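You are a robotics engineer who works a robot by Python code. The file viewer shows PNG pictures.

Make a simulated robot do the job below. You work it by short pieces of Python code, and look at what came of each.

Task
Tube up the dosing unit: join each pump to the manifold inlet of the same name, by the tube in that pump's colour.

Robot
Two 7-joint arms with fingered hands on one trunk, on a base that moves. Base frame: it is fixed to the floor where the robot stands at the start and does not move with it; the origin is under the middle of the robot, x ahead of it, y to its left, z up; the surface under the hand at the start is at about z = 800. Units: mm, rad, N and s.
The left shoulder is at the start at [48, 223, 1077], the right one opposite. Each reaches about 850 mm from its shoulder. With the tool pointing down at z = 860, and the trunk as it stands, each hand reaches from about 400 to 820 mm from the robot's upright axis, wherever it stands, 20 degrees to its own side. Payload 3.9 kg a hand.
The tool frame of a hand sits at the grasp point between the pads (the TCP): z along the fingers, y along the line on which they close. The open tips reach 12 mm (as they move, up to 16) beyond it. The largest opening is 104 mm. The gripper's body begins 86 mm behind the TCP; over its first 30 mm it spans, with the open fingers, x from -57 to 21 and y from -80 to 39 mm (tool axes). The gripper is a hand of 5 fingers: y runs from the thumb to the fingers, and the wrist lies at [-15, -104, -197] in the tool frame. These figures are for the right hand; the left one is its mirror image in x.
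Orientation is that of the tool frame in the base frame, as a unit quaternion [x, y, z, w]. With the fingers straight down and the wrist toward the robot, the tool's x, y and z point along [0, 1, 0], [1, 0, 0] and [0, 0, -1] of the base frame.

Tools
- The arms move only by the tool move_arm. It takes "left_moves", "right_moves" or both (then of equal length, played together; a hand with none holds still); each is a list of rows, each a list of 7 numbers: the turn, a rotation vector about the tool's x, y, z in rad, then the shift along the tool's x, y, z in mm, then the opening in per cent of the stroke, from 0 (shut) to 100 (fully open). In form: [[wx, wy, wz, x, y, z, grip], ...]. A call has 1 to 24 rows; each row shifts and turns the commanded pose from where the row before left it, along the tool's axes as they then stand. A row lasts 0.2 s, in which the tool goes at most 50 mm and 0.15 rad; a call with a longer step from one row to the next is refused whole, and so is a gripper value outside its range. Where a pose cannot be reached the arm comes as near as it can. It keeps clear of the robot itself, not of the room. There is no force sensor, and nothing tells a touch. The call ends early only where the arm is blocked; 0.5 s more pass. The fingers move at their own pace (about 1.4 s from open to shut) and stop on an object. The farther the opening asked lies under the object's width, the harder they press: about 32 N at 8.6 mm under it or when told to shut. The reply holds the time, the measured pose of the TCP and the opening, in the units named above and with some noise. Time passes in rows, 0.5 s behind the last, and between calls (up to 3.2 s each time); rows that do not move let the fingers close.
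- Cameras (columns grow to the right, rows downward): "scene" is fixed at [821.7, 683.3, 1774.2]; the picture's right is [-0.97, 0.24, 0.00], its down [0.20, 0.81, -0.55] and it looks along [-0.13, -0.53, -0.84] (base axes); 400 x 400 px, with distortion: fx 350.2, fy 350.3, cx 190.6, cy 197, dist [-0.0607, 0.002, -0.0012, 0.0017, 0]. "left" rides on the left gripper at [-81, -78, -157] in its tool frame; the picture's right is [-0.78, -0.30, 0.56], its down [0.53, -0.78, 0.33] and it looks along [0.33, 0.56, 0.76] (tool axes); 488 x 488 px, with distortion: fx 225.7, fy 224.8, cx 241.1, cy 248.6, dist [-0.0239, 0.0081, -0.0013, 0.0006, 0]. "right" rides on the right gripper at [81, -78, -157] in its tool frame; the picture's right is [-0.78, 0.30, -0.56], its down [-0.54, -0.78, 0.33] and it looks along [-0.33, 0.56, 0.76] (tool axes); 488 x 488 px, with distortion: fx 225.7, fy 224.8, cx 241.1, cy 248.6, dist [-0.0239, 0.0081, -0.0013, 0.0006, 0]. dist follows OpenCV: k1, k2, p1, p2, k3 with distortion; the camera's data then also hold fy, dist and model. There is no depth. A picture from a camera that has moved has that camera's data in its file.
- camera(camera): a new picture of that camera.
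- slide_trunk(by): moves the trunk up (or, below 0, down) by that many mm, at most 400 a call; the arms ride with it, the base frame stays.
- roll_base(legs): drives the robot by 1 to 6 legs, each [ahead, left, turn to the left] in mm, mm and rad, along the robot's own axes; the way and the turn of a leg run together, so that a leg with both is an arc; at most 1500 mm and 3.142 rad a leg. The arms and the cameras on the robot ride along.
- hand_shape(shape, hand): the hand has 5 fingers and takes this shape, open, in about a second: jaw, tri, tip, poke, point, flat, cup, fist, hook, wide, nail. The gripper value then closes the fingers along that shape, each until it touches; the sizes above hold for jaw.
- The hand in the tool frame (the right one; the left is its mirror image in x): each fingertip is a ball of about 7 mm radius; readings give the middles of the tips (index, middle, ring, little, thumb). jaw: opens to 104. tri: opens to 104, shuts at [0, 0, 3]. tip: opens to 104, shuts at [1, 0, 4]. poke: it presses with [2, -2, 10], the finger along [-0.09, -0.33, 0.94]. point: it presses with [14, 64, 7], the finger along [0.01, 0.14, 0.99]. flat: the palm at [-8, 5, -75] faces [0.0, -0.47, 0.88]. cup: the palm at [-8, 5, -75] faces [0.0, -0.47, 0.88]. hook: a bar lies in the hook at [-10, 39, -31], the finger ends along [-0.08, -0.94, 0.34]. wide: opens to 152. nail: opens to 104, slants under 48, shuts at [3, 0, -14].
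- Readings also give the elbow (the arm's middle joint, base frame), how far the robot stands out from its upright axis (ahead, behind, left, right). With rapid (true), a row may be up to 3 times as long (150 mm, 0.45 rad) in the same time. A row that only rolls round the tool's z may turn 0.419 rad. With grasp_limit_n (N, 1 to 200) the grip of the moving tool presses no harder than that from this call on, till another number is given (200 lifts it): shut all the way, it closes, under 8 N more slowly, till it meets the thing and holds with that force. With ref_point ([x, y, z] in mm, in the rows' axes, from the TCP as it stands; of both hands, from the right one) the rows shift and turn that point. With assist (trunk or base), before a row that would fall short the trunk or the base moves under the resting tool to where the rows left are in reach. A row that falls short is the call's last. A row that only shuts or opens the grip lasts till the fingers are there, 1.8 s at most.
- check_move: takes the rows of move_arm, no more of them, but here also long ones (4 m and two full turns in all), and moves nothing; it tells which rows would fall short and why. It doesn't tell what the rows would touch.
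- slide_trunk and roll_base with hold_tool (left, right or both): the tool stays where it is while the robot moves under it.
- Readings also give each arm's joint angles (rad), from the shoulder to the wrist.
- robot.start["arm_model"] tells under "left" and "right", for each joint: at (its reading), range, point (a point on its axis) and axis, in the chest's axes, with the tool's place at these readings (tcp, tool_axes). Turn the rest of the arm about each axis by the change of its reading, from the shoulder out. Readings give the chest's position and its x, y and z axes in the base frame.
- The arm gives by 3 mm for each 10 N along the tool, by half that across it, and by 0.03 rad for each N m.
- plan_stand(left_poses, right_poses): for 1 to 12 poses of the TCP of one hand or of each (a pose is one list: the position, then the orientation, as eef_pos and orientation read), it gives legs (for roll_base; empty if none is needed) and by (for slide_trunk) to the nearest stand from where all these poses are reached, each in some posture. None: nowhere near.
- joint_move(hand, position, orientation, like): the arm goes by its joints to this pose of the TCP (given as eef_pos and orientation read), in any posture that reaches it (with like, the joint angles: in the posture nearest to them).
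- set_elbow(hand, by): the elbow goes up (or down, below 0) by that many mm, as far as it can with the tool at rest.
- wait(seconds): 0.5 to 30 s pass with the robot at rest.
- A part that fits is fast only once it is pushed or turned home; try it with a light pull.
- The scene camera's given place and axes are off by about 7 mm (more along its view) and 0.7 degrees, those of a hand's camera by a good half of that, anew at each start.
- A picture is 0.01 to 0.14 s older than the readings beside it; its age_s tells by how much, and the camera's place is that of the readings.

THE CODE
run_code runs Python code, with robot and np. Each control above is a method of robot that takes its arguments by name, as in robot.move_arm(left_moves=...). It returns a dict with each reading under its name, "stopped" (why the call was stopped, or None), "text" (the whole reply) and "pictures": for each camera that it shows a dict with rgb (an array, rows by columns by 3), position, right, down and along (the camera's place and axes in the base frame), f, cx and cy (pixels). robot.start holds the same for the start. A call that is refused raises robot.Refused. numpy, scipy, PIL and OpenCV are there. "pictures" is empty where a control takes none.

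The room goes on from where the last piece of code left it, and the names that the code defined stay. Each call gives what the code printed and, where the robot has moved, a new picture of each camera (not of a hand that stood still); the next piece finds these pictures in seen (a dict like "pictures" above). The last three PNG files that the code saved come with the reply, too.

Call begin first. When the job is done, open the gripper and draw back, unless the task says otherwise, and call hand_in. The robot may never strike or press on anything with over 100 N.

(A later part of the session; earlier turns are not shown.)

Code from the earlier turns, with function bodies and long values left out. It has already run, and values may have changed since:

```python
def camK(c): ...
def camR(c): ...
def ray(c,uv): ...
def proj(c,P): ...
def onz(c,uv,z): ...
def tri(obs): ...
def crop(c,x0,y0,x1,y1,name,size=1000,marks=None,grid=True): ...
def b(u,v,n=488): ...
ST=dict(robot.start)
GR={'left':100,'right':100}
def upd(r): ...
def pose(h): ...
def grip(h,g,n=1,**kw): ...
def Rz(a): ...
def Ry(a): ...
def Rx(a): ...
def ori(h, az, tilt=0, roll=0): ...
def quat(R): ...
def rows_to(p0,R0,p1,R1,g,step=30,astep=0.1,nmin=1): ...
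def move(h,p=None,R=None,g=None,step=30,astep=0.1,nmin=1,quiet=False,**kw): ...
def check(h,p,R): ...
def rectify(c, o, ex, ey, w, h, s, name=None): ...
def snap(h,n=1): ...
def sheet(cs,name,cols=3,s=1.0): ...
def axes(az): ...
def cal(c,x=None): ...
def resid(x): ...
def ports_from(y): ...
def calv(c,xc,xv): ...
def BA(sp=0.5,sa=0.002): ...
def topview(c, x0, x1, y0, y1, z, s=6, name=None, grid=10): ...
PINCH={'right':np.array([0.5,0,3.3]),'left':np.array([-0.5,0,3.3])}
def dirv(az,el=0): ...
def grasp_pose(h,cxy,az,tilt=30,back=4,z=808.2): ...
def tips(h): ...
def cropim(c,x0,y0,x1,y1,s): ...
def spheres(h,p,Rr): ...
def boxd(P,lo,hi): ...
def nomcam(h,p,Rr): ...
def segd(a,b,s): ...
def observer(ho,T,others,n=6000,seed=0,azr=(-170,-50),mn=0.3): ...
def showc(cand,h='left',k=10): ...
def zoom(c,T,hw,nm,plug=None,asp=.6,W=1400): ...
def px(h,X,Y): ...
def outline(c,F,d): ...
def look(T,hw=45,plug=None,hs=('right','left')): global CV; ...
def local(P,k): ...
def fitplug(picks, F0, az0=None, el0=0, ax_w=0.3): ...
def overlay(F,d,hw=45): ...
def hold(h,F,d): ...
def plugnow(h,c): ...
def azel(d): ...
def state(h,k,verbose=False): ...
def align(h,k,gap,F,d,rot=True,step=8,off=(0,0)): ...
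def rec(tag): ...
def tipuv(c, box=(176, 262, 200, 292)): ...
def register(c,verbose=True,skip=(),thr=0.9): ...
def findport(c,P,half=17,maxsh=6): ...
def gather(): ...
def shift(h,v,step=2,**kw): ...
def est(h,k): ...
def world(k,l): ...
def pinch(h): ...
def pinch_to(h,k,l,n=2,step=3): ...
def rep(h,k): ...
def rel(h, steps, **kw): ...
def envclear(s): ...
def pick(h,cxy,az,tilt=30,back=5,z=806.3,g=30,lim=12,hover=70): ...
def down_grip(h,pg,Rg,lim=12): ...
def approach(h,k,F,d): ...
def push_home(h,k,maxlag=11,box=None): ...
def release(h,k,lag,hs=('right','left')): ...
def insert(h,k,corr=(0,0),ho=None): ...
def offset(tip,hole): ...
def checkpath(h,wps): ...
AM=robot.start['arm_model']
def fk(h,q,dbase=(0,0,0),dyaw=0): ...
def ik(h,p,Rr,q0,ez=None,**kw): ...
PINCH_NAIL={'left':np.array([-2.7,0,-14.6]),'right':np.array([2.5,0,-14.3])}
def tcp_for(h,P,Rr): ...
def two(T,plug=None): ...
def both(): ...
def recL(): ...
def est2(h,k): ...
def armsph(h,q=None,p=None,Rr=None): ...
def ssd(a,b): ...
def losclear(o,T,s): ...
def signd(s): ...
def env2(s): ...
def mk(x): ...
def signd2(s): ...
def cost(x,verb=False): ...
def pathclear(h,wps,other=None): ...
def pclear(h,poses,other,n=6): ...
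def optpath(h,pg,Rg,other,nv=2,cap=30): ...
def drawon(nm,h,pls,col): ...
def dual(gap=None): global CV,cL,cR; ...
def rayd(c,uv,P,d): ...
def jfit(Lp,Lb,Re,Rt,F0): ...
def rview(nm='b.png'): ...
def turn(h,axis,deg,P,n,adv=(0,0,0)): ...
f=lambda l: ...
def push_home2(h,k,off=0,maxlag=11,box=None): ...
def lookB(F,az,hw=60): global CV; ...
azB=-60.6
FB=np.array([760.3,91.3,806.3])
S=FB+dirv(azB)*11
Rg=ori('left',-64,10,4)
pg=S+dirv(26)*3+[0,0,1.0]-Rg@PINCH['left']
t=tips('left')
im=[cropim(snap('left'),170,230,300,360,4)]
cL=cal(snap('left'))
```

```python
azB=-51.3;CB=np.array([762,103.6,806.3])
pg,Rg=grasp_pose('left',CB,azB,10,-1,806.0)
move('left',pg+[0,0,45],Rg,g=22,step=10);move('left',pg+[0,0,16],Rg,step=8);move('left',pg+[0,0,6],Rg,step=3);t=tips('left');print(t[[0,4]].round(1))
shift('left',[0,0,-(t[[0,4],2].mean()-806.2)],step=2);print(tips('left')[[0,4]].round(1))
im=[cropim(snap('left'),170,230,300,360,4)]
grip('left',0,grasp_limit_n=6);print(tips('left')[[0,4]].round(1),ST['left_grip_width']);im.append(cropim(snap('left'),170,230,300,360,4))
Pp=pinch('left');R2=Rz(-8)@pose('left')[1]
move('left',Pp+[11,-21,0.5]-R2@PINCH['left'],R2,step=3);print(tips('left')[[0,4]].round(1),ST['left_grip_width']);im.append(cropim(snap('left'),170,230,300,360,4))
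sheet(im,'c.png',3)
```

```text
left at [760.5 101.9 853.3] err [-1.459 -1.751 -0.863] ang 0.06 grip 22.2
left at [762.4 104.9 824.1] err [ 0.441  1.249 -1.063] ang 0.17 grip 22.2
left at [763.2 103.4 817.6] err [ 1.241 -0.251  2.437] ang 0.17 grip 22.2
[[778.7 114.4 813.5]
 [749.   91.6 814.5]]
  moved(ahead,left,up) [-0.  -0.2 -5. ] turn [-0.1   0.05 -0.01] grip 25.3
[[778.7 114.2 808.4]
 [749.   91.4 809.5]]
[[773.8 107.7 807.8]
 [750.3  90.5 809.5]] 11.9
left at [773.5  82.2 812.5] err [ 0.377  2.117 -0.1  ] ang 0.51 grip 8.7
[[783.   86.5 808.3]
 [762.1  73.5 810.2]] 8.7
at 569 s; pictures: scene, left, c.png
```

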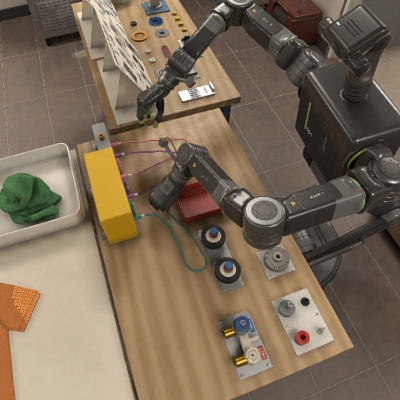

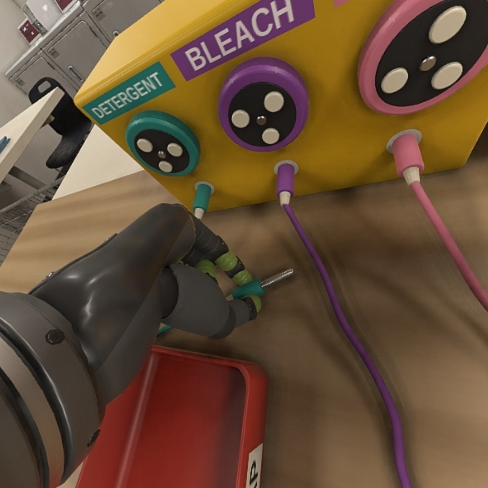

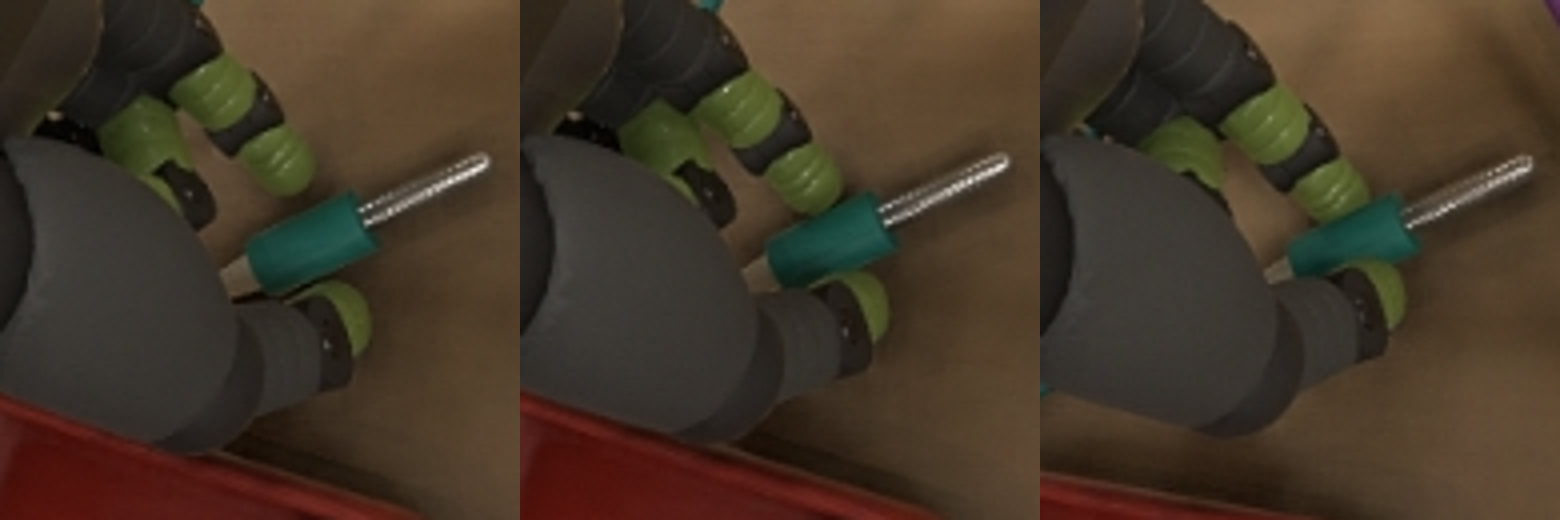

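```python
grip('left',22,grasp_limit_n=10);shift('left',[0,0,25],step=6)
move('left',np.array([748,112,880.]),ori('left',-58,12,0),step=12)
upd(robot.hand_shape(shape='nail',hand='left'));PINCH['left']=PINCH_NAIL['left'];GR['left']=100;grip('left',24)
cL=cal(snap('left'));topview(cL,700,850,10,170,806.3,s=7,name='a.png',grid=10);print(PINCH_NAIL)
```

```text
moved(ahead,left,up) [-0.5  0.9 22.9] turn [0.16 0.04 0.  ] grip 23.3
left at [748.5 110.5 882.1] err [ 0.5 -1.5  2.1] ang 0.36 grip 23.7
{'left': array([ -2.7,   0. , -14.6]), 'right': array([  2.5,   0. , -14.3])}
at 576 s; pictures: scene, left, a.png
```

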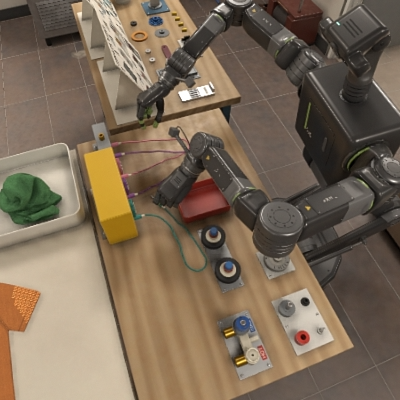

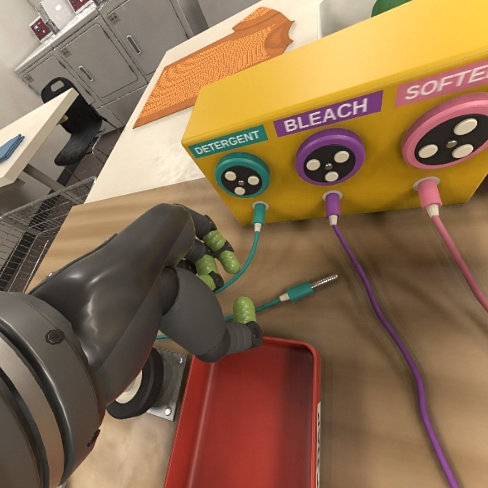

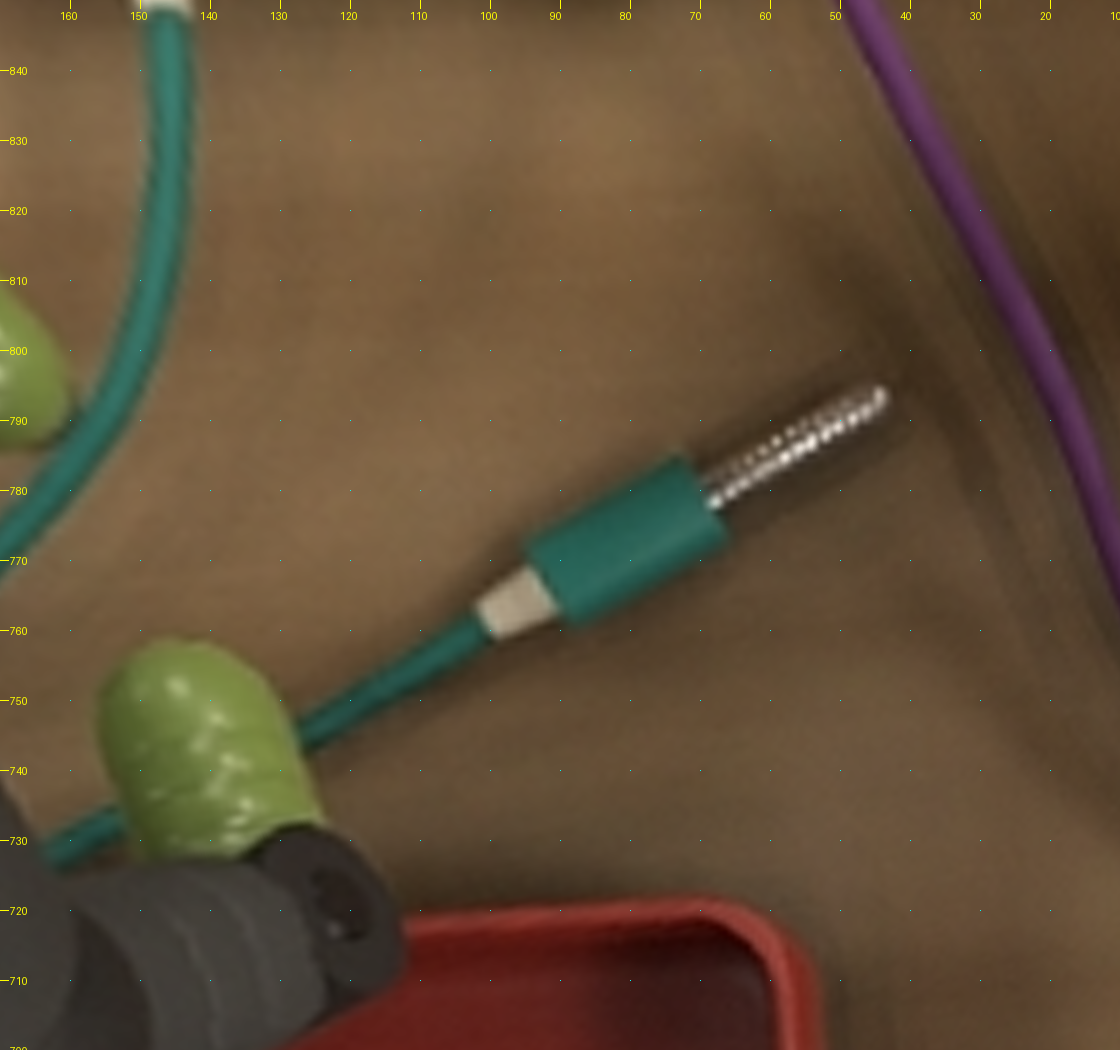

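```python
qR=np.array([2.452, 0.688, -2.087, 2.084, -1.726, 1.581, -0.73]);qL=np.array(ST['left_joint angles'])
for c_,az in [((725,-48),-60),((725,-48),-45),((715,-55),-30),((705,-60),-10),((570,-70),-90),((570,-70),-45)]:
    pr,Rr=grasp_pose('right',c_,az,30,5,806.3);pl_,Rl_=grasp_pose('left',c_,az,12,0,806.3)
    q,el=ik('right',pr,Rr,qR);s=armsph('right',q,pr,Rr)
    print(c_,az,'R',q.round(2),checkpath('right',[(np.array([680,-110,990.]),ori('right',30,15,0)),(pr+[0,0,80],Rr),(pr,Rr)])[:120],'| L',checkpath('left',[(pl_+[0,0,60],Rl_),(pl_,Rl_)])[:120])
print(np.array(AM['right']['range']).T)
```

```text
(725, -48) -60 R [ 1.78 -0.04 -2.15  0.95 -1.32  1.94  0.54] right hand would fall short: row 8, 9, 10, 11, 12, 13 (row 8: the arm would meet the other arm; short by 11.0 mm and 0.1 | L every row is in reach
(725, -48) -45 R [ 1.84  0.01 -2.18  1.2  -1.42  1.85  0.47] right hand would fall short: row 8, 9, 10, 11, 12 (row 8: the arm would meet the other arm; short by 18.0 mm and 0.192 r | L every row is in reach
(715, -55) -30 R [ 1.9   0.1  -2.19  1.48 -1.57  1.76  0.42] right hand would fall short: row 8, 9, 10, 11 (row 8: the arm would meet the other arm; short by 24.0 mm and 0.227 rad;  | L left hand would fall short: row 4 (row 4: joint 2 at its end (1 is at the shoulder); short by 9.0 mm and 0.0 rad; the la
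(705, -60) -10 R [ 1.93  0.23 -2.18  1.78 -1.83  1.71  0.32] right hand would fall short: row 8, 9, 10 (row 8: the arm would meet the other arm; short by 29.0 mm and 0.192 rad; anot | L left hand would fall short: row 3, 4 (row 3: joint 2, 6 at its end (1 is at the shoulder); short by 28.0 mm and 0.122 ra
(570, -70) -90 R [ 2.02  0.12 -2.39  1.53 -0.75  1.59  1.15] right hand would fall short: row 9, 10, 11, 12, 13, 14, 15 (row 9: the arm would meet the other arm; short by 11.0 mm an | L every row is in reach
(570, -70) -45 R [ 2.06  0.07 -2.31  1.89 -1.21  1.61  0.94] right hand would fall short: row 10 (row 10: the arm would meet the other arm; short by 12.0 mm and 0.105 rad; another p | L every row is in reach
[[-1.152 -0.401 -2.566  0.035 -2.862 -2.007 -3.002]
 [ 2.967  2.566  2.566  2.513  2.862  2.007  3.002]]
at 576 s; pictures: scene
```

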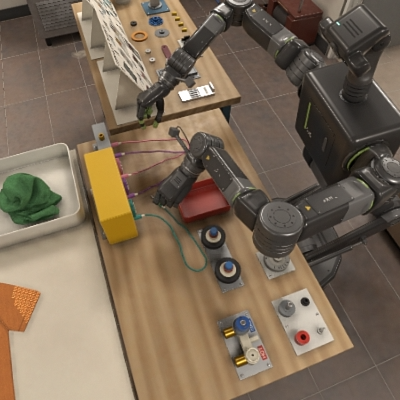

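```python
pl2,Rl2=grasp_pose('left',(725,-48),-45,12,0,806.3);q2,_=ik('left',pl2,Rl2,qL)
LG=np.r_[armsph('left',q2,pl2,Rl2),armsph('left',q2,pl2+[0,0,50],Rl2)]
for pO,RO in [(np.array([760,-215,960.]),ori('right',100,15,-15)),(np.array([600,-300,1000.]),ori('right',30,15,0)),(np.array([690,-260,950.]),ori('right',90,25,0)),(np.array([640,-270,950.]),ori('right',75,30,10))]:
    pathclear('right',[(pO,RO)],LG);print(checkpath('right',[(pO,RO)]))
```

```text
[(76, 78, -12), (81, 69, -1), (85, 61, 11), (90, 53, 23), (95, 43, 35), (100, 32, 46)]
every row is in reach
[(90, 77, -2), (108, 68, 16), (133, 72, 36), (159, 83, 58), (172, 98, 81), (184, 124, 108)]
every row is in reach
[(80, 74, -6), (83, 59, 14), (88, 42, 33), (95, 28, 50), (106, 19, 67), (120, 16, 85)]
every row is in reach
[(80, 75, -4), (86, 57, 19), (96, 44, 37), (111, 39, 58), (128, 45, 82), (130, 55, 107)]
every row is in reach
at 576 s; pictures: scene
```

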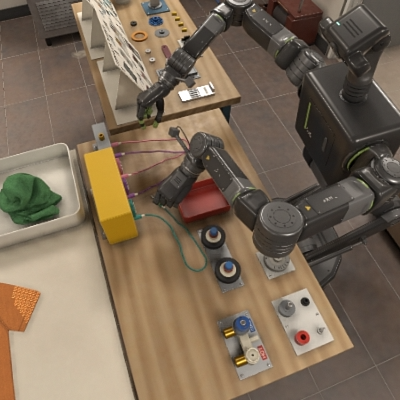

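```python
move('right',np.array([600,-300,1000.]),ori('right',30,15,0),step=20)
azB=-60.4;CB=np.array([772.7,80.5,806.3])
Rg=ori('left',azB,10,2);pg=CB+dirv(azB)*2-Rg@PINCH['left']
move('left',pg+[0,0,55],Rg,step=10);move('left',pg+[0,0,26],Rg,step=8);move('left',pg+[0,0,12],Rg,step=4);print(tips('left')[[0,4]].round(1))
cL=cal(snap('left'));zoom(cL,CB+[0,0,12],80,'a.png',(CB+dirv(azB)*13,dirv(azB)),asp=.9,W=1100)
```

```text
right at [ 598.7 -301.   999.3] err [-1.3 -1.  -0.7] ang 0.37 grip 24.5
left at [773.9  78.4 844.6] err [ 0.724 -0.213 -1.862] ang 0.51 grip 25.2
left at [773.6  79.1 818.7] err [0.424 0.487 1.238] ang 0.17 grip 25.2
left at [773.   79.3 803.9] err [-0.176  0.687  0.438] ang 0.33 grip 25.2
[[791.4  89.5 818. ]
 [755.6  69.9 819.9]]
at 583 s; pictures: scene, right, left, a.png
```

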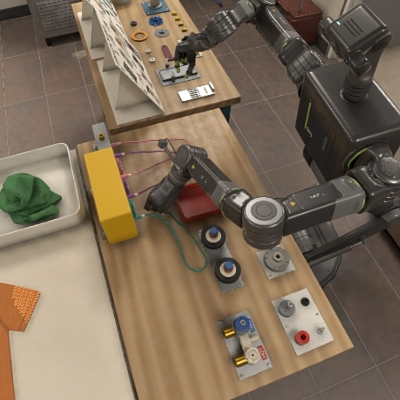

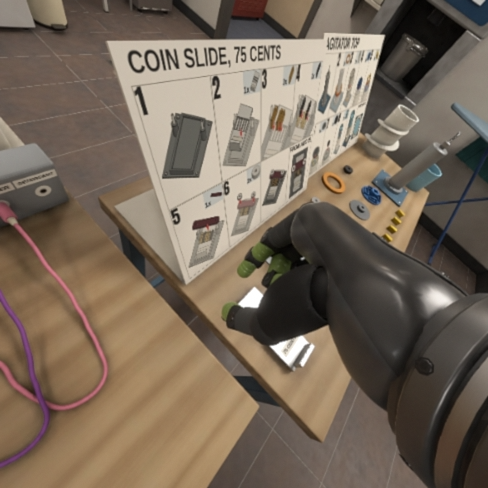

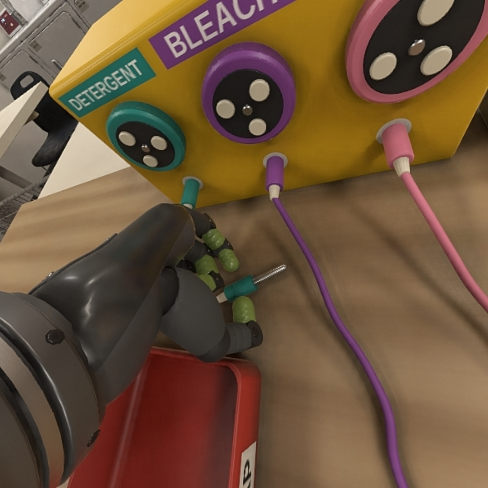

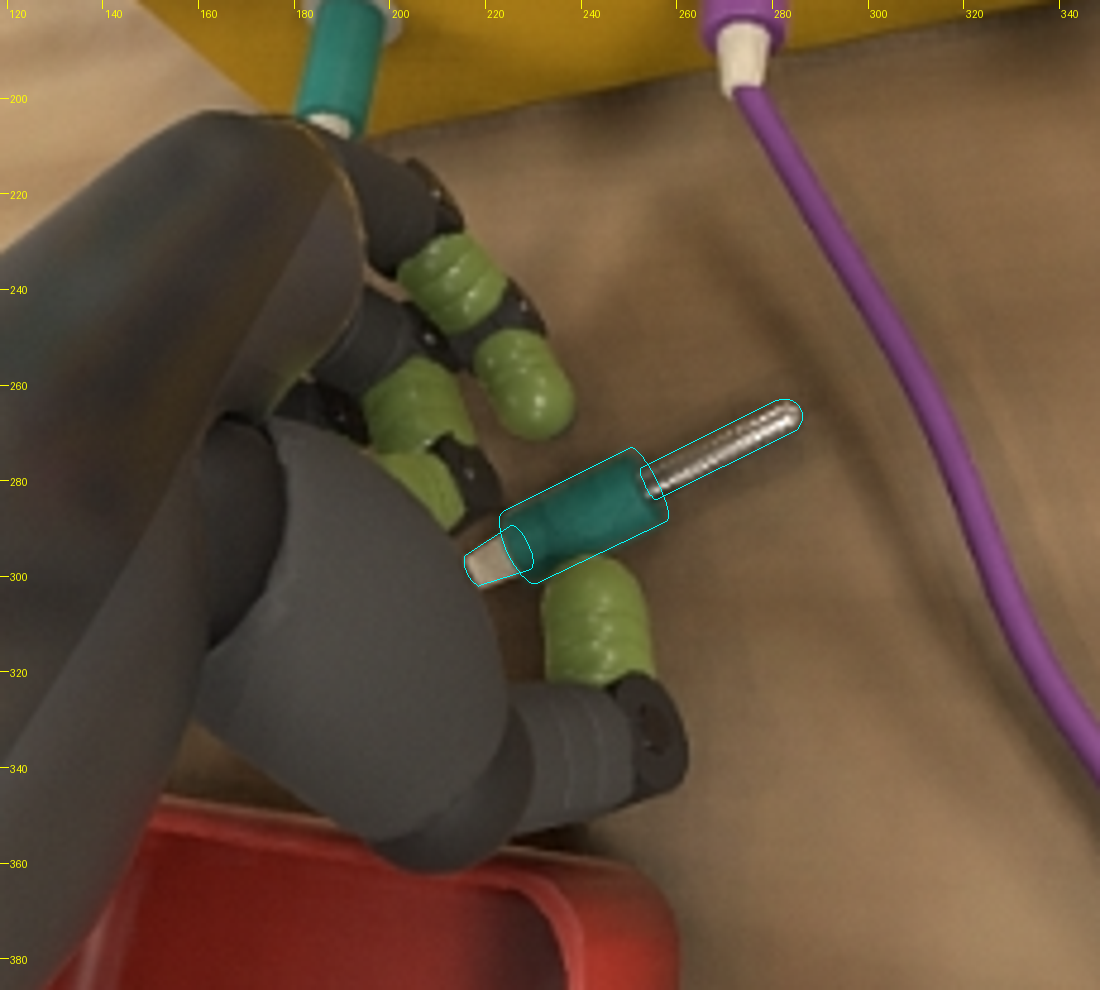

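```python
shift('left',[3.8,0.6,-3],step=2);im=[cropim(snap('left'),170,230,300,380,4)]
t=tips('left');shift('left',[0,0,-(t[[0,4],2].mean()-806.8)],step=2);print(tips('left')[[0,4]].round(1));im.append(cropim(snap('left'),170,230,300,380,4))
grip('left',0,grasp_limit_n=10);upd(robot.wait(seconds=1));print(tips('left')[[0,4]].round(1),ST['left_grip_width']);im.append(cropim(snap('left'),170,230,300,380,4))
sheet(im,'c.png',3)
```

```text
moved(ahead,left,up) [ 2.8 -1.3 -4.6] turn [ 0.06  0.1  -0.01] grip 25.2
  moved(ahead,left,up) [ 1.2  1.  -6.7] turn [-0.06 -0.09  0.11] grip 25.5
[[794.2  88.9 805.6]
 [759.6  70.  808.6]]
[[785.8  84.  806.7]
 [766.   73.9 808.6]] 8.7
at 588 s; pictures: scene, left, c.png
```

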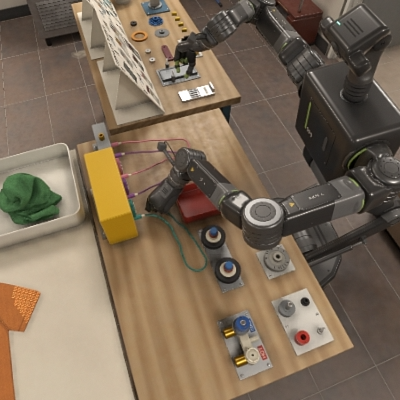

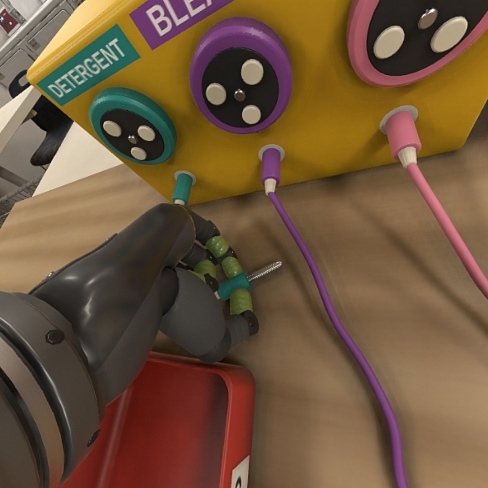

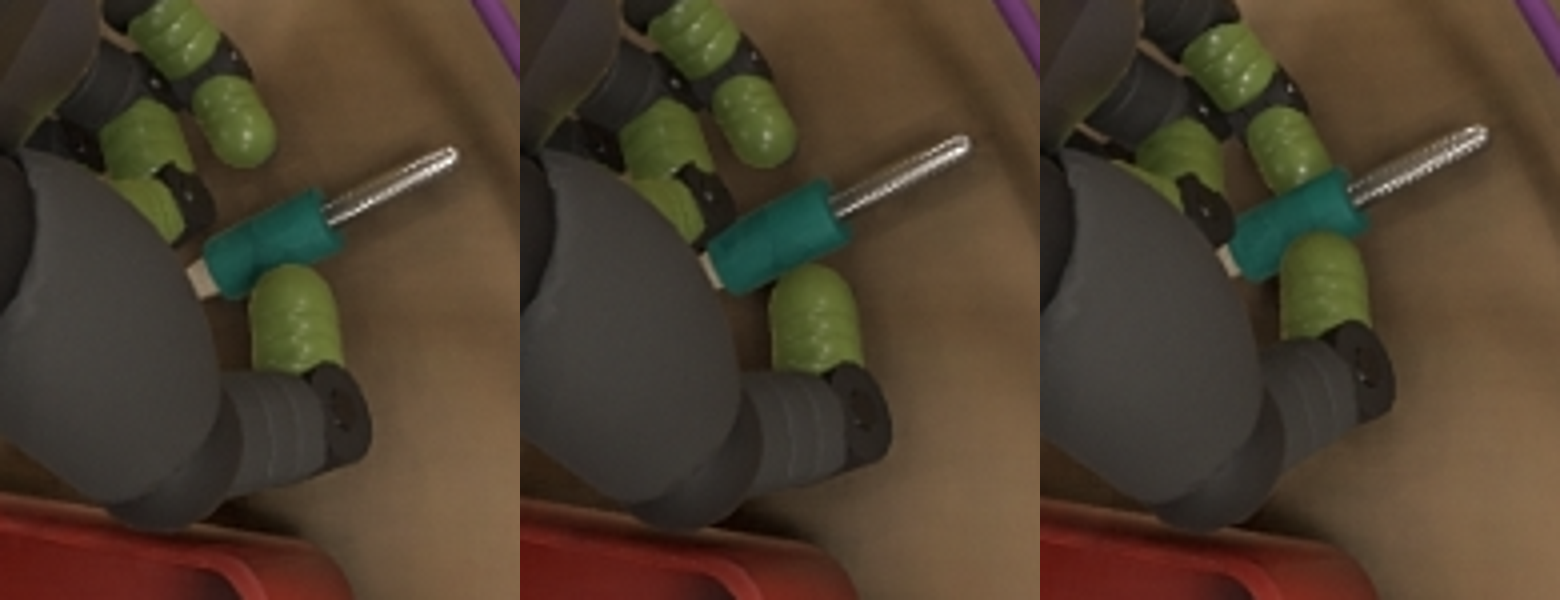

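```python
shift('left',[0,0,45],step=8);im=[cropim(snap('left'),170,230,300,380,4)]
def lmove(c_,az,tilt=10,step=10):
    Rr=ori('left',az,tilt,0);return move('left',np.array(c_,float)-Rr@PINCH['left'],Rr,step=step,astep=.05)
lmove((768,20,852),-62);im.append(cropim(snap('left'),170,230,300,380,4))
lmove((730,-48,845),-50);im.append(cropim(snap('left'),170,230,300,380,4))
sheet(im,'c.png',3)
cL=cal(snap('left'));topview(cL,620,850,-160,80,804,s=4.5,name='a.png',grid=10);
```

```text
moved(ahead,left,up) [ 0.4 -0.5 44.9] turn [0. 0. 0.] grip 8.1
left at [766.5  18.6 836.5] err [-1.442 -1.509 -0.653] ang 0.23 grip 7.7
left at [731.3 -45.4 830.8] err [1.38  2.505 0.647] ang 0.29 grip 7.7
at 593 s; pictures: scene, left, c.png, a.png
```

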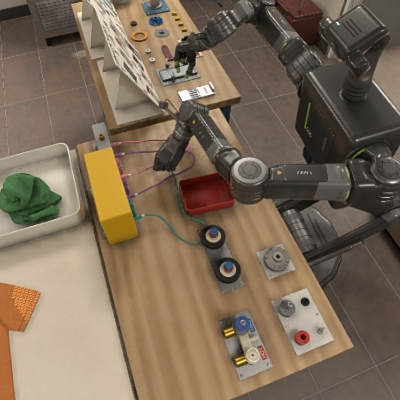

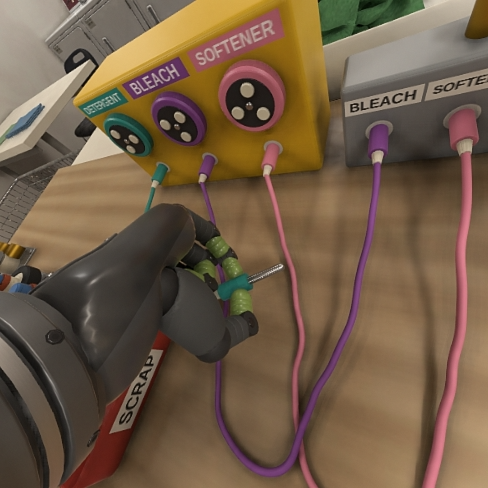

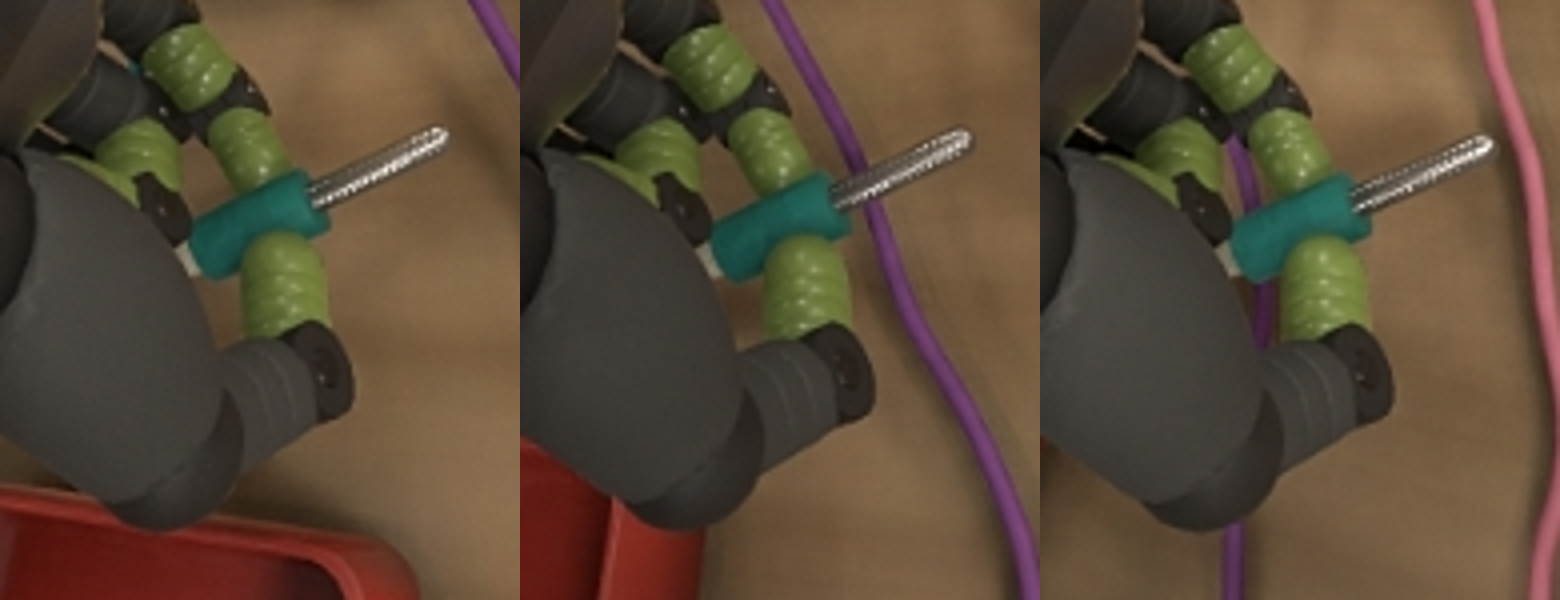

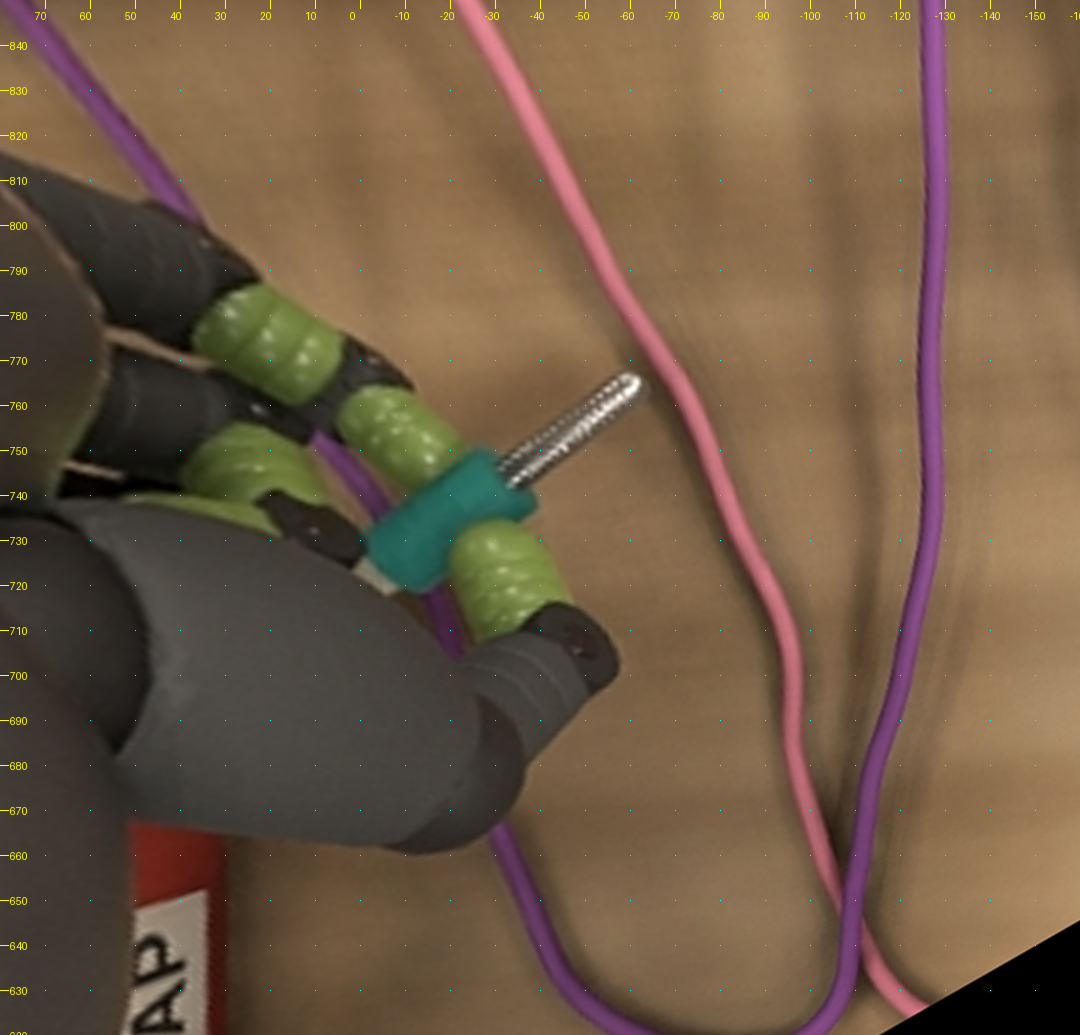

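```python
cS=robot.camera(camera='scene')['pictures']['scene']
crop(cS,120,140,260,290,'a.png',1100)
crop(robot.start['pictures']['scene'],120,140,260,290,'b.png',1100)
```

```text
at 593 s; pictures: a.png, b.png
```

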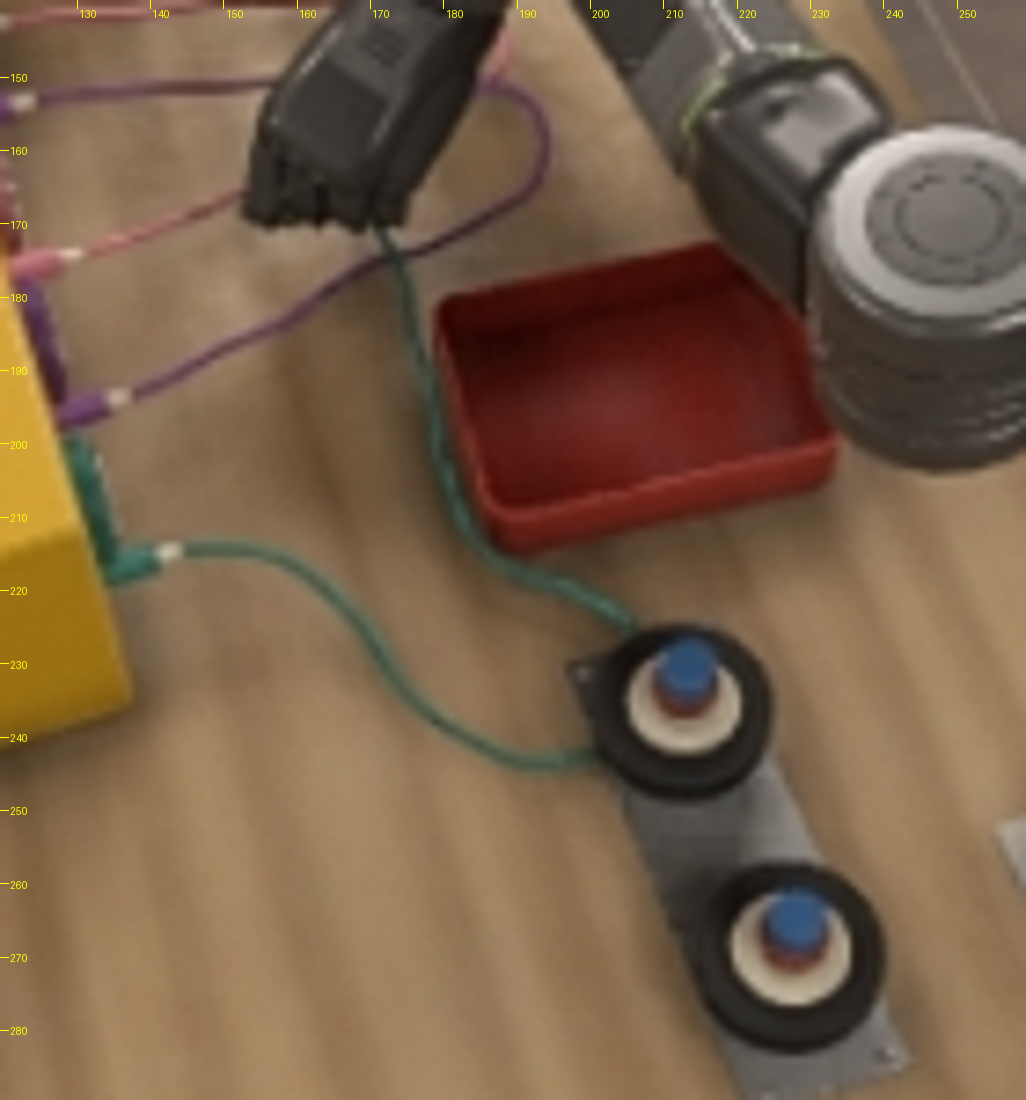

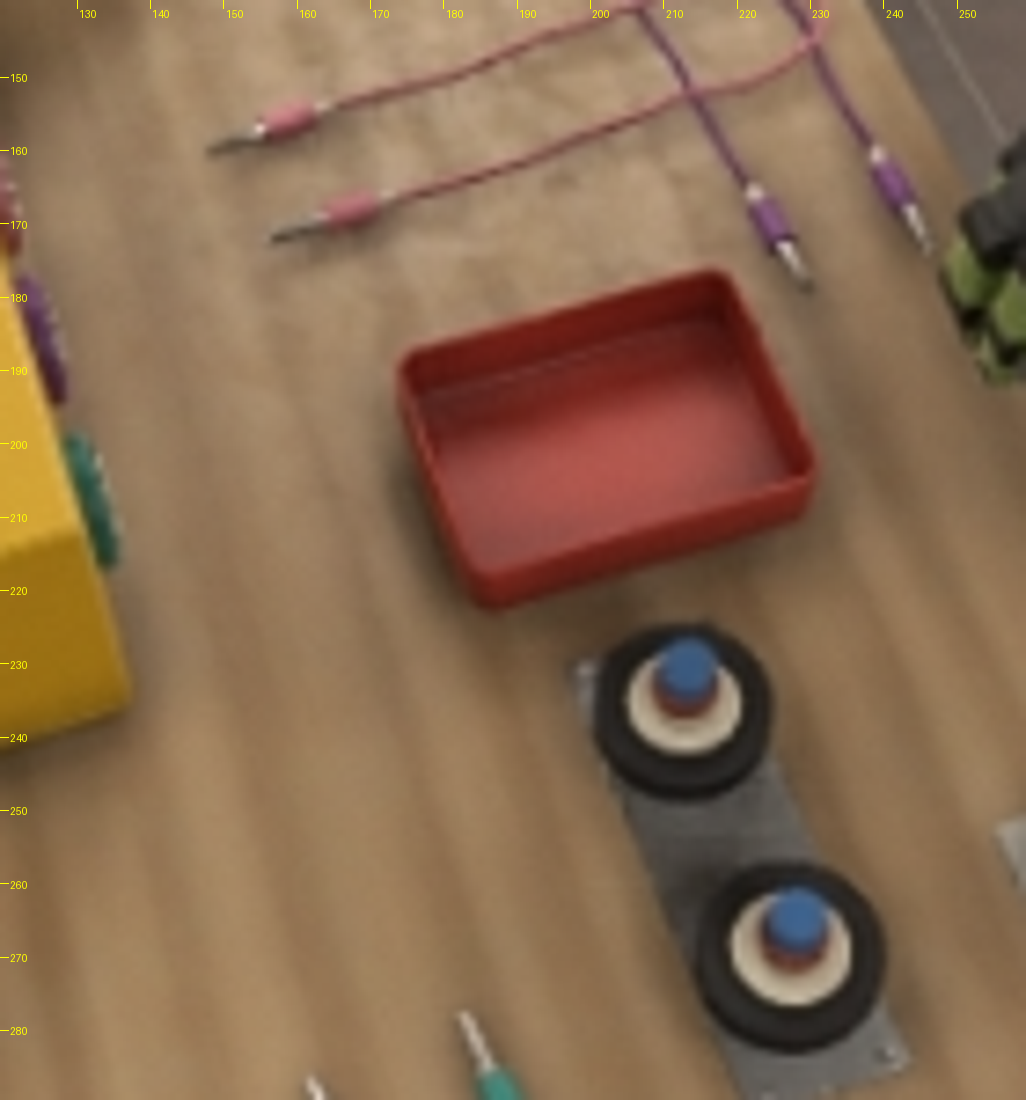

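```python
def lpose(c_,az,tilt=10):
    Rr=ori('left',az,tilt,0);return np.array(c_,float)-Rr@PINCH['left'],Rr
w=[lpose((780,-5,880),-55),lpose((800,10,960),-60),lpose((805,-10,1030),-68),lpose((790,-70,1030),-80)]
print(checkpath('left',w));pathclear('left',w,armsph('right'))
for u in [(174.5,188.5),(218,176.5),(230,203),(185,218)]: print('tray0',onz(robot.start['pictures']['scene'],u,836).round())
for u in [(179.3,181),(233,199.5),(188,210)]: print('tray1',onz(cS,u,836).round())
for u in [(189,217),(206,225),(200,242),(190,243),(175,235)]: print('tube',onz(cS,u,803).round())
```

```text
every row is in reach
[(-13, 169, 124), (-13, 175, 127), (-10, 182, 131), (-4, 188, 136), (1, 195, 142), (7, 201, 148), (20, 205, 146), (33, 209, 145), (29, 212, 145), (25, 216, 146), (22, 220, 147), (24, 225, 150), (30, 224, 148), (32, 225, 147), (37, 226, 146), (43, 227, 146), (51, 229, 146), (61, 232, 148), (62, 226, 139), (64, 220, 131), (66, 215, 122), (68, 210, 114), (70, 205, 105), (73, 200, 97)]
tray0 [717.  45. 836.]
tray0 [566.  33. 836.]
tray0 [558. 142. 836.]
tray0 [709. 160. 836.]
tray1 [695.  20. 836.]
tray1 [545. 132. 836.]
tray1 [693. 135. 836.]
tube [692. 142. 803.]
tube [647. 183. 803.]
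tube [680. 235. 803.]
tube [711. 231. 803.]
tube [749. 193. 803.]
at 593 s; pictures: scene
```

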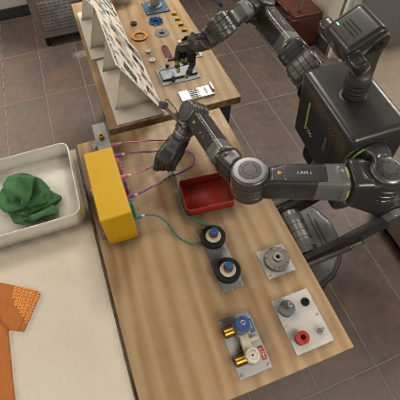

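```python
def sc(box=(120,130,260,270),s=4): return cropim(robot.camera(camera='scene')['pictures']['scene'],*box,s)
ims=[]
move('left',*lpose((765,-20,875),-53),step=10,astep=.05);ims.append(sc())
move('left',*lpose((795,10,935),-58),step=10,astep=.05);ims.append(sc())
move('left',*lpose((800,10,990),-63),step=10,astep=.05);ims.append(sc())
sheet(ims,'a.png',3)
```

```text
left at [763.6 -20.6 860.1] err [-1.326 -0.699 -0.053] ang 0.18 grip 7.8
left at [795.9   9.4 919.9] err [ 0.966 -0.705 -0.253] ang 0.32 grip 7.8
left at [799.6  10.8 975.7] err [-0.344  0.69   0.547] ang 0.44 grip 7.8
at 599 s; pictures: scene, left, a.png
```

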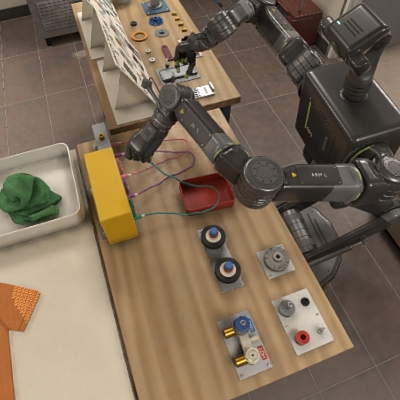

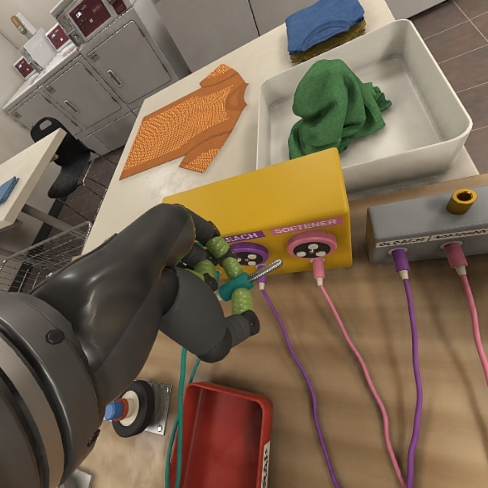

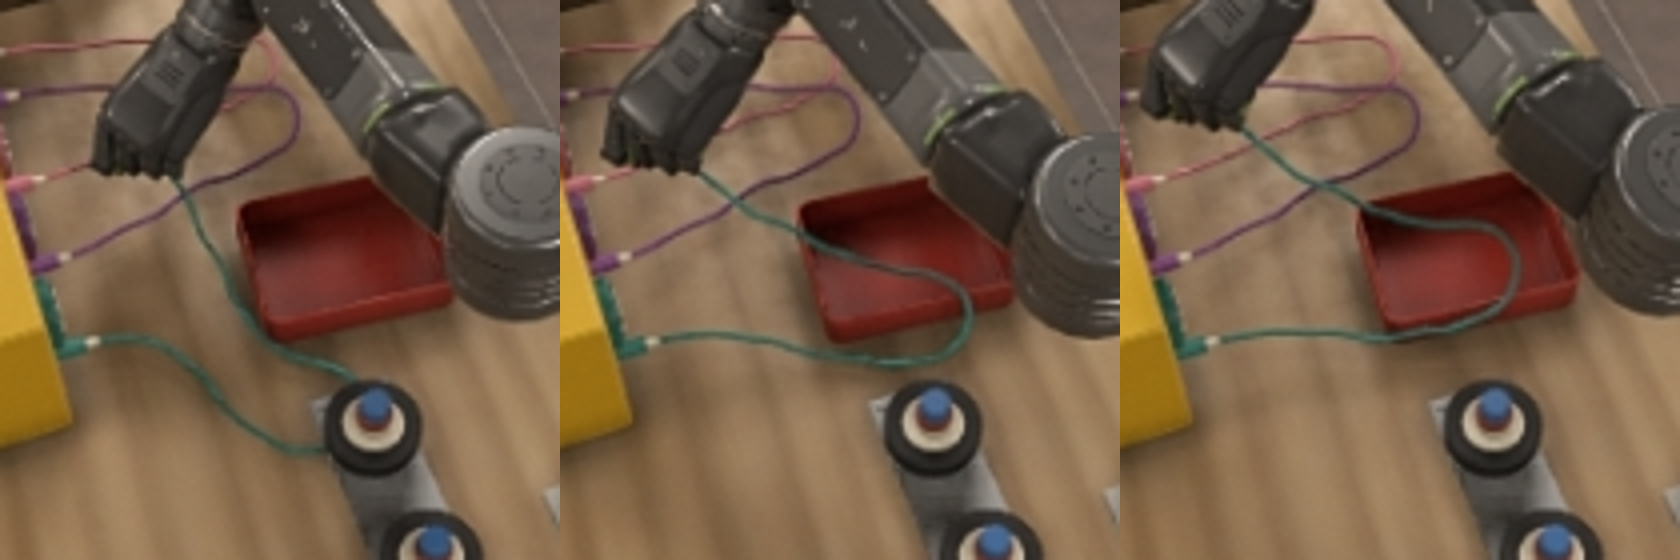

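```python
w=[lpose((800,25,1050),-63),lpose((800,25,1110),-63)]
t=checkpath('left',w);print(t)
ims=[]
if t.startswith('every'):
    for p,Rr in w: move('left',p,Rr,step=10,astep=.05);ims.append(sc((110,100,250,250)))
    sheet(ims,'a.png',2)
    cR=cal(snap('right'))
```

```text
every row is in reach
left at [ 800.4   26.2 1035.6] err [0.456 1.09  0.447] ang 0.45 grip 7.8
left at [ 798.7   23.6 1094.3] err [-1.244 -1.51  -0.853] ang 0.25 grip 8.2
at 603 s; pictures: scene, left, a.png
```

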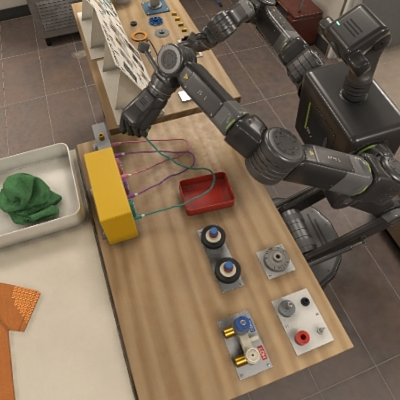

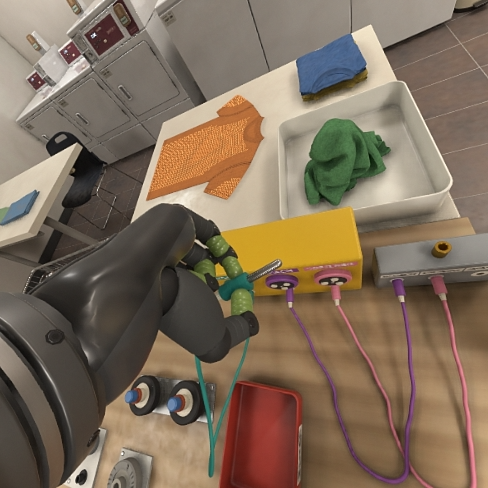

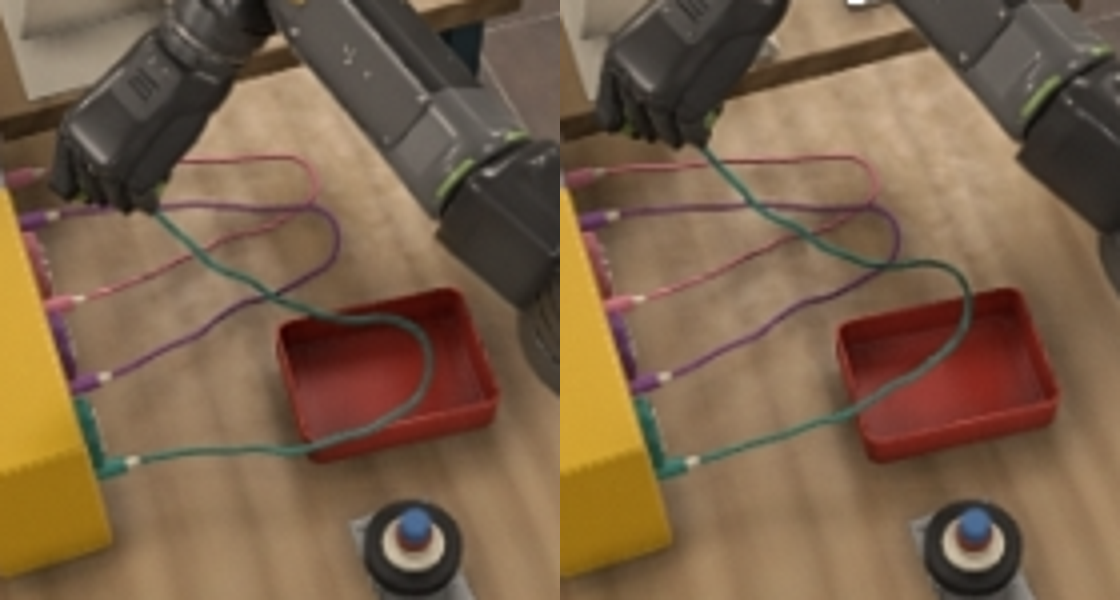

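```python
for az in(-15,-22,-30):
    w=[lpose((760,-50,1080),-55),lpose((720,-75,980),-40),lpose((695,-68,880),az),lpose((686,-60,808),az)]
    print(az,checkpath('left',w));pathclear('left',w,armsph('right'));print(ik('left',*w[-1],np.array([1.67,0.19,-1.72,1.5,0.97,-1.4,1.98]))[0].round(2))
```

```text
-15 left hand would fall short: row 4, 5, 6, 7, 8 (row 4: the arm would meet the robot's body; short by 35.0 mm and 0.087 rad; no clear posture reaches the last pose from here; it does with the base 0.0 mm ahead and -100.0 to the left; it does with the tool turned by [-0.244, 0.07, -0.052] rad about the base axes; with assist the ro
[(133, 282, 172), (131, 270, 156), (130, 258, 139), (130, 246, 123), (130, 234, 106), (131, 223, 89), (123, 210, 73), (118, 198, 57), (115, 187, 42), (115, 177, 29), (118, 168, 18), (109, 160, 10), (93, 154, 9), (78, 150, 11), (65, 146, 17), (53, 144, 26), (45, 142, 37), (41, 142, 47), (37, 142, 47), (25, 142, 48), (13, 143, 50), (1, 143, 54), (-11, 144, 58), (-23, 144, 63)]
[ 1.53 -0.55 -1.71  0.69  1.03 -1.89  2.58]
-22 left hand would fall short: row 4, 5, 6, 7, 8 (row 4: the arm would meet the robot's body; short by 35.0 mm and 0.087 rad; no clear posture reaches the last pose from here; it does with the base 0.0 mm ahead and -100.0 to the left; it does with the tool turned by [-0.244, 0.105, -0.052] rad about the base axes; with assist the r
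[(133, 282, 172), (131, 270, 156), (130, 258, 139), (130, 246, 123), (130, 234, 106), (131, 223, 89), (123, 210, 73), (118, 198, 57), (115, 187, 42), (115, 177, 29), (118, 168, 18), (109, 160, 10), (93, 155, 10), (78, 151, 14), (65, 148, 20), (53, 145, 29), (44, 143, 40), (39, 142, 52), (37, 142, 53), (25, 142, 55), (13, 142, 57), (1, 142, 60), (-11, 142, 65), (-23, 143, 70)]
[ 1.55 -0.49 -1.72  0.83  1.02 -1.86  2.54]
-30 left hand would fall short: row 4, 5, 6, 7, 8 (row 4: the arm would meet the robot's body; short by 35.0 mm and 0.087 rad; the last pose is in reach with the trunk moved by -50.0 mm; with assist the robot looks for a place from which the rows are in reach)
[(133, 282, 172), (131, 270, 156), (130, 258, 139), (130, 246, 123), (130, 234, 106), (131, 223, 89), (123, 210, 73), (118, 198, 57), (115, 187, 42), (115, 177, 29), (118, 168, 18), (109, 160, 10), (93, 156, 12), (78, 153, 17), (64, 151, 25), (52, 148, 34), (42, 146, 45), (37, 145, 58), (35, 144, 63), (25, 144, 65), (13, 143, 67), (1, 143, 70), (-11, 143, 75), (-23, 143, 80)]
[ 1.57 -0.43 -1.74  0.97  1.   -1.82  2.49]
at 608 s; pictures: scene
```

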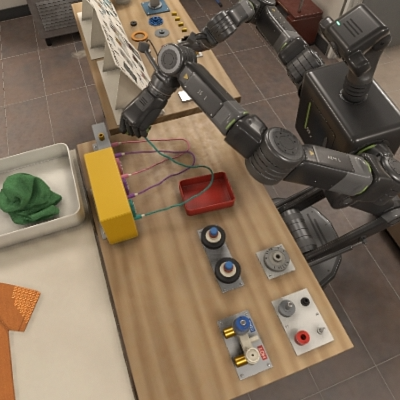

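```python
w=[(np.array([550,-370,1040.]),ori('right',40,15,0))];pathclear('right',w,armsph('left'));t=checkpath('right',w);print(t)
if t.startswith('every'):
    move('right',*w[0],step=20)
    shift('left',[0,0,30],step=10)
    upd(robot.slide_trunk(by=-50));print(pinch('left'),pose('right')[0],ST['chest position'],ST['left_joint angles'])
def lpose(c_,az,tilt=10,roll=0):
    Rr=ori('left',az,tilt,roll);return np.array(c_,float)-Rr@PINCH['left'],Rr
for az,ro in((-22,10),(-30,8),(-30,0)):
    w=[lpose((770,-35,1070),-60,10,5),lpose((735,-55,980),-48,10,10),lpose((700,-62,880),az,10,ro+4),lpose((688,-60,808),az,10,ro)]
    print(az,checkpath('left',w));pathclear('left',w,armsph('right'))
```

```text
[(191, 133, 193), (197, 143, 206), (204, 154, 220), (205, 164, 234), (195, 174, 249), (186, 184, 263)]
every row is in reach
right at [ 547.9 -370.2 1039.5] err [-2.1 -0.2 -0.5] ang 0.2 grip 24.5
  moved(ahead,left,up) [ 0.2  0.9 30.2] turn [ 0.06  0.1  -0.01] grip 9.0
[ 797.867   23.885 1091.446] [ 547.1 -370.   991.4] [220.6, 96.5, 1027.7] [1.958, -0.213, -0.853, 0.984, 0.578, -1.983, 1.306]
-22 every row is in reach
[(117, 276, 264), (116, 268, 254), (115, 260, 245), (114, 252, 235), (114, 244, 226), (115, 236, 217), (107, 226, 207), (102, 217, 197), (99, 209, 189), (98, 201, 181), (96, 194, 173), (96, 188, 167), (88, 184, 160), (72, 182, 155), (57, 180, 151), (45, 179, 149), (36, 179, 148), (34, 180, 149), (33, 178, 152), (21, 176, 155), (10, 174, 158), (-2, 172, 163), (-14, 169, 168), (-26, 168, 174)]
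-30 every row is in reach
[(117, 276, 264), (116, 268, 254), (115, 260, 245), (114, 252, 235), (114, 244, 226), (115, 236, 217), (107, 226, 207), (102, 217, 197), (99, 209, 189), (98, 201, 181), (96, 194, 173), (96, 188, 167), (88, 184, 161), (72, 181, 156), (57, 178, 152), (44, 176, 150), (35, 175, 149), (32, 173, 150), (31, 171, 152), (22, 169, 156), (10, 167, 160), (-2, 165, 164), (-14, 163, 169), (-25, 161, 175)]
-30 every row is in reach
[(117, 276, 264), (116, 268, 254), (115, 260, 245), (114, 252, 235), (114, 244, 226), (115, 236, 217), (107, 226, 207), (102, 217, 197), (99, 209, 189), (98, 201, 181), (96, 194, 173), (96, 188, 167), (88, 182, 156), (73, 176, 147), (58, 171, 140), (46, 166, 135), (36, 161, 131), (32, 157, 130), (30, 154, 134), (24, 152, 139), (12, 150, 145), (1, 147, 151), (-11, 145, 158), (-23, 143, 159)]
at 617 s; pictures: scene, right, left
```

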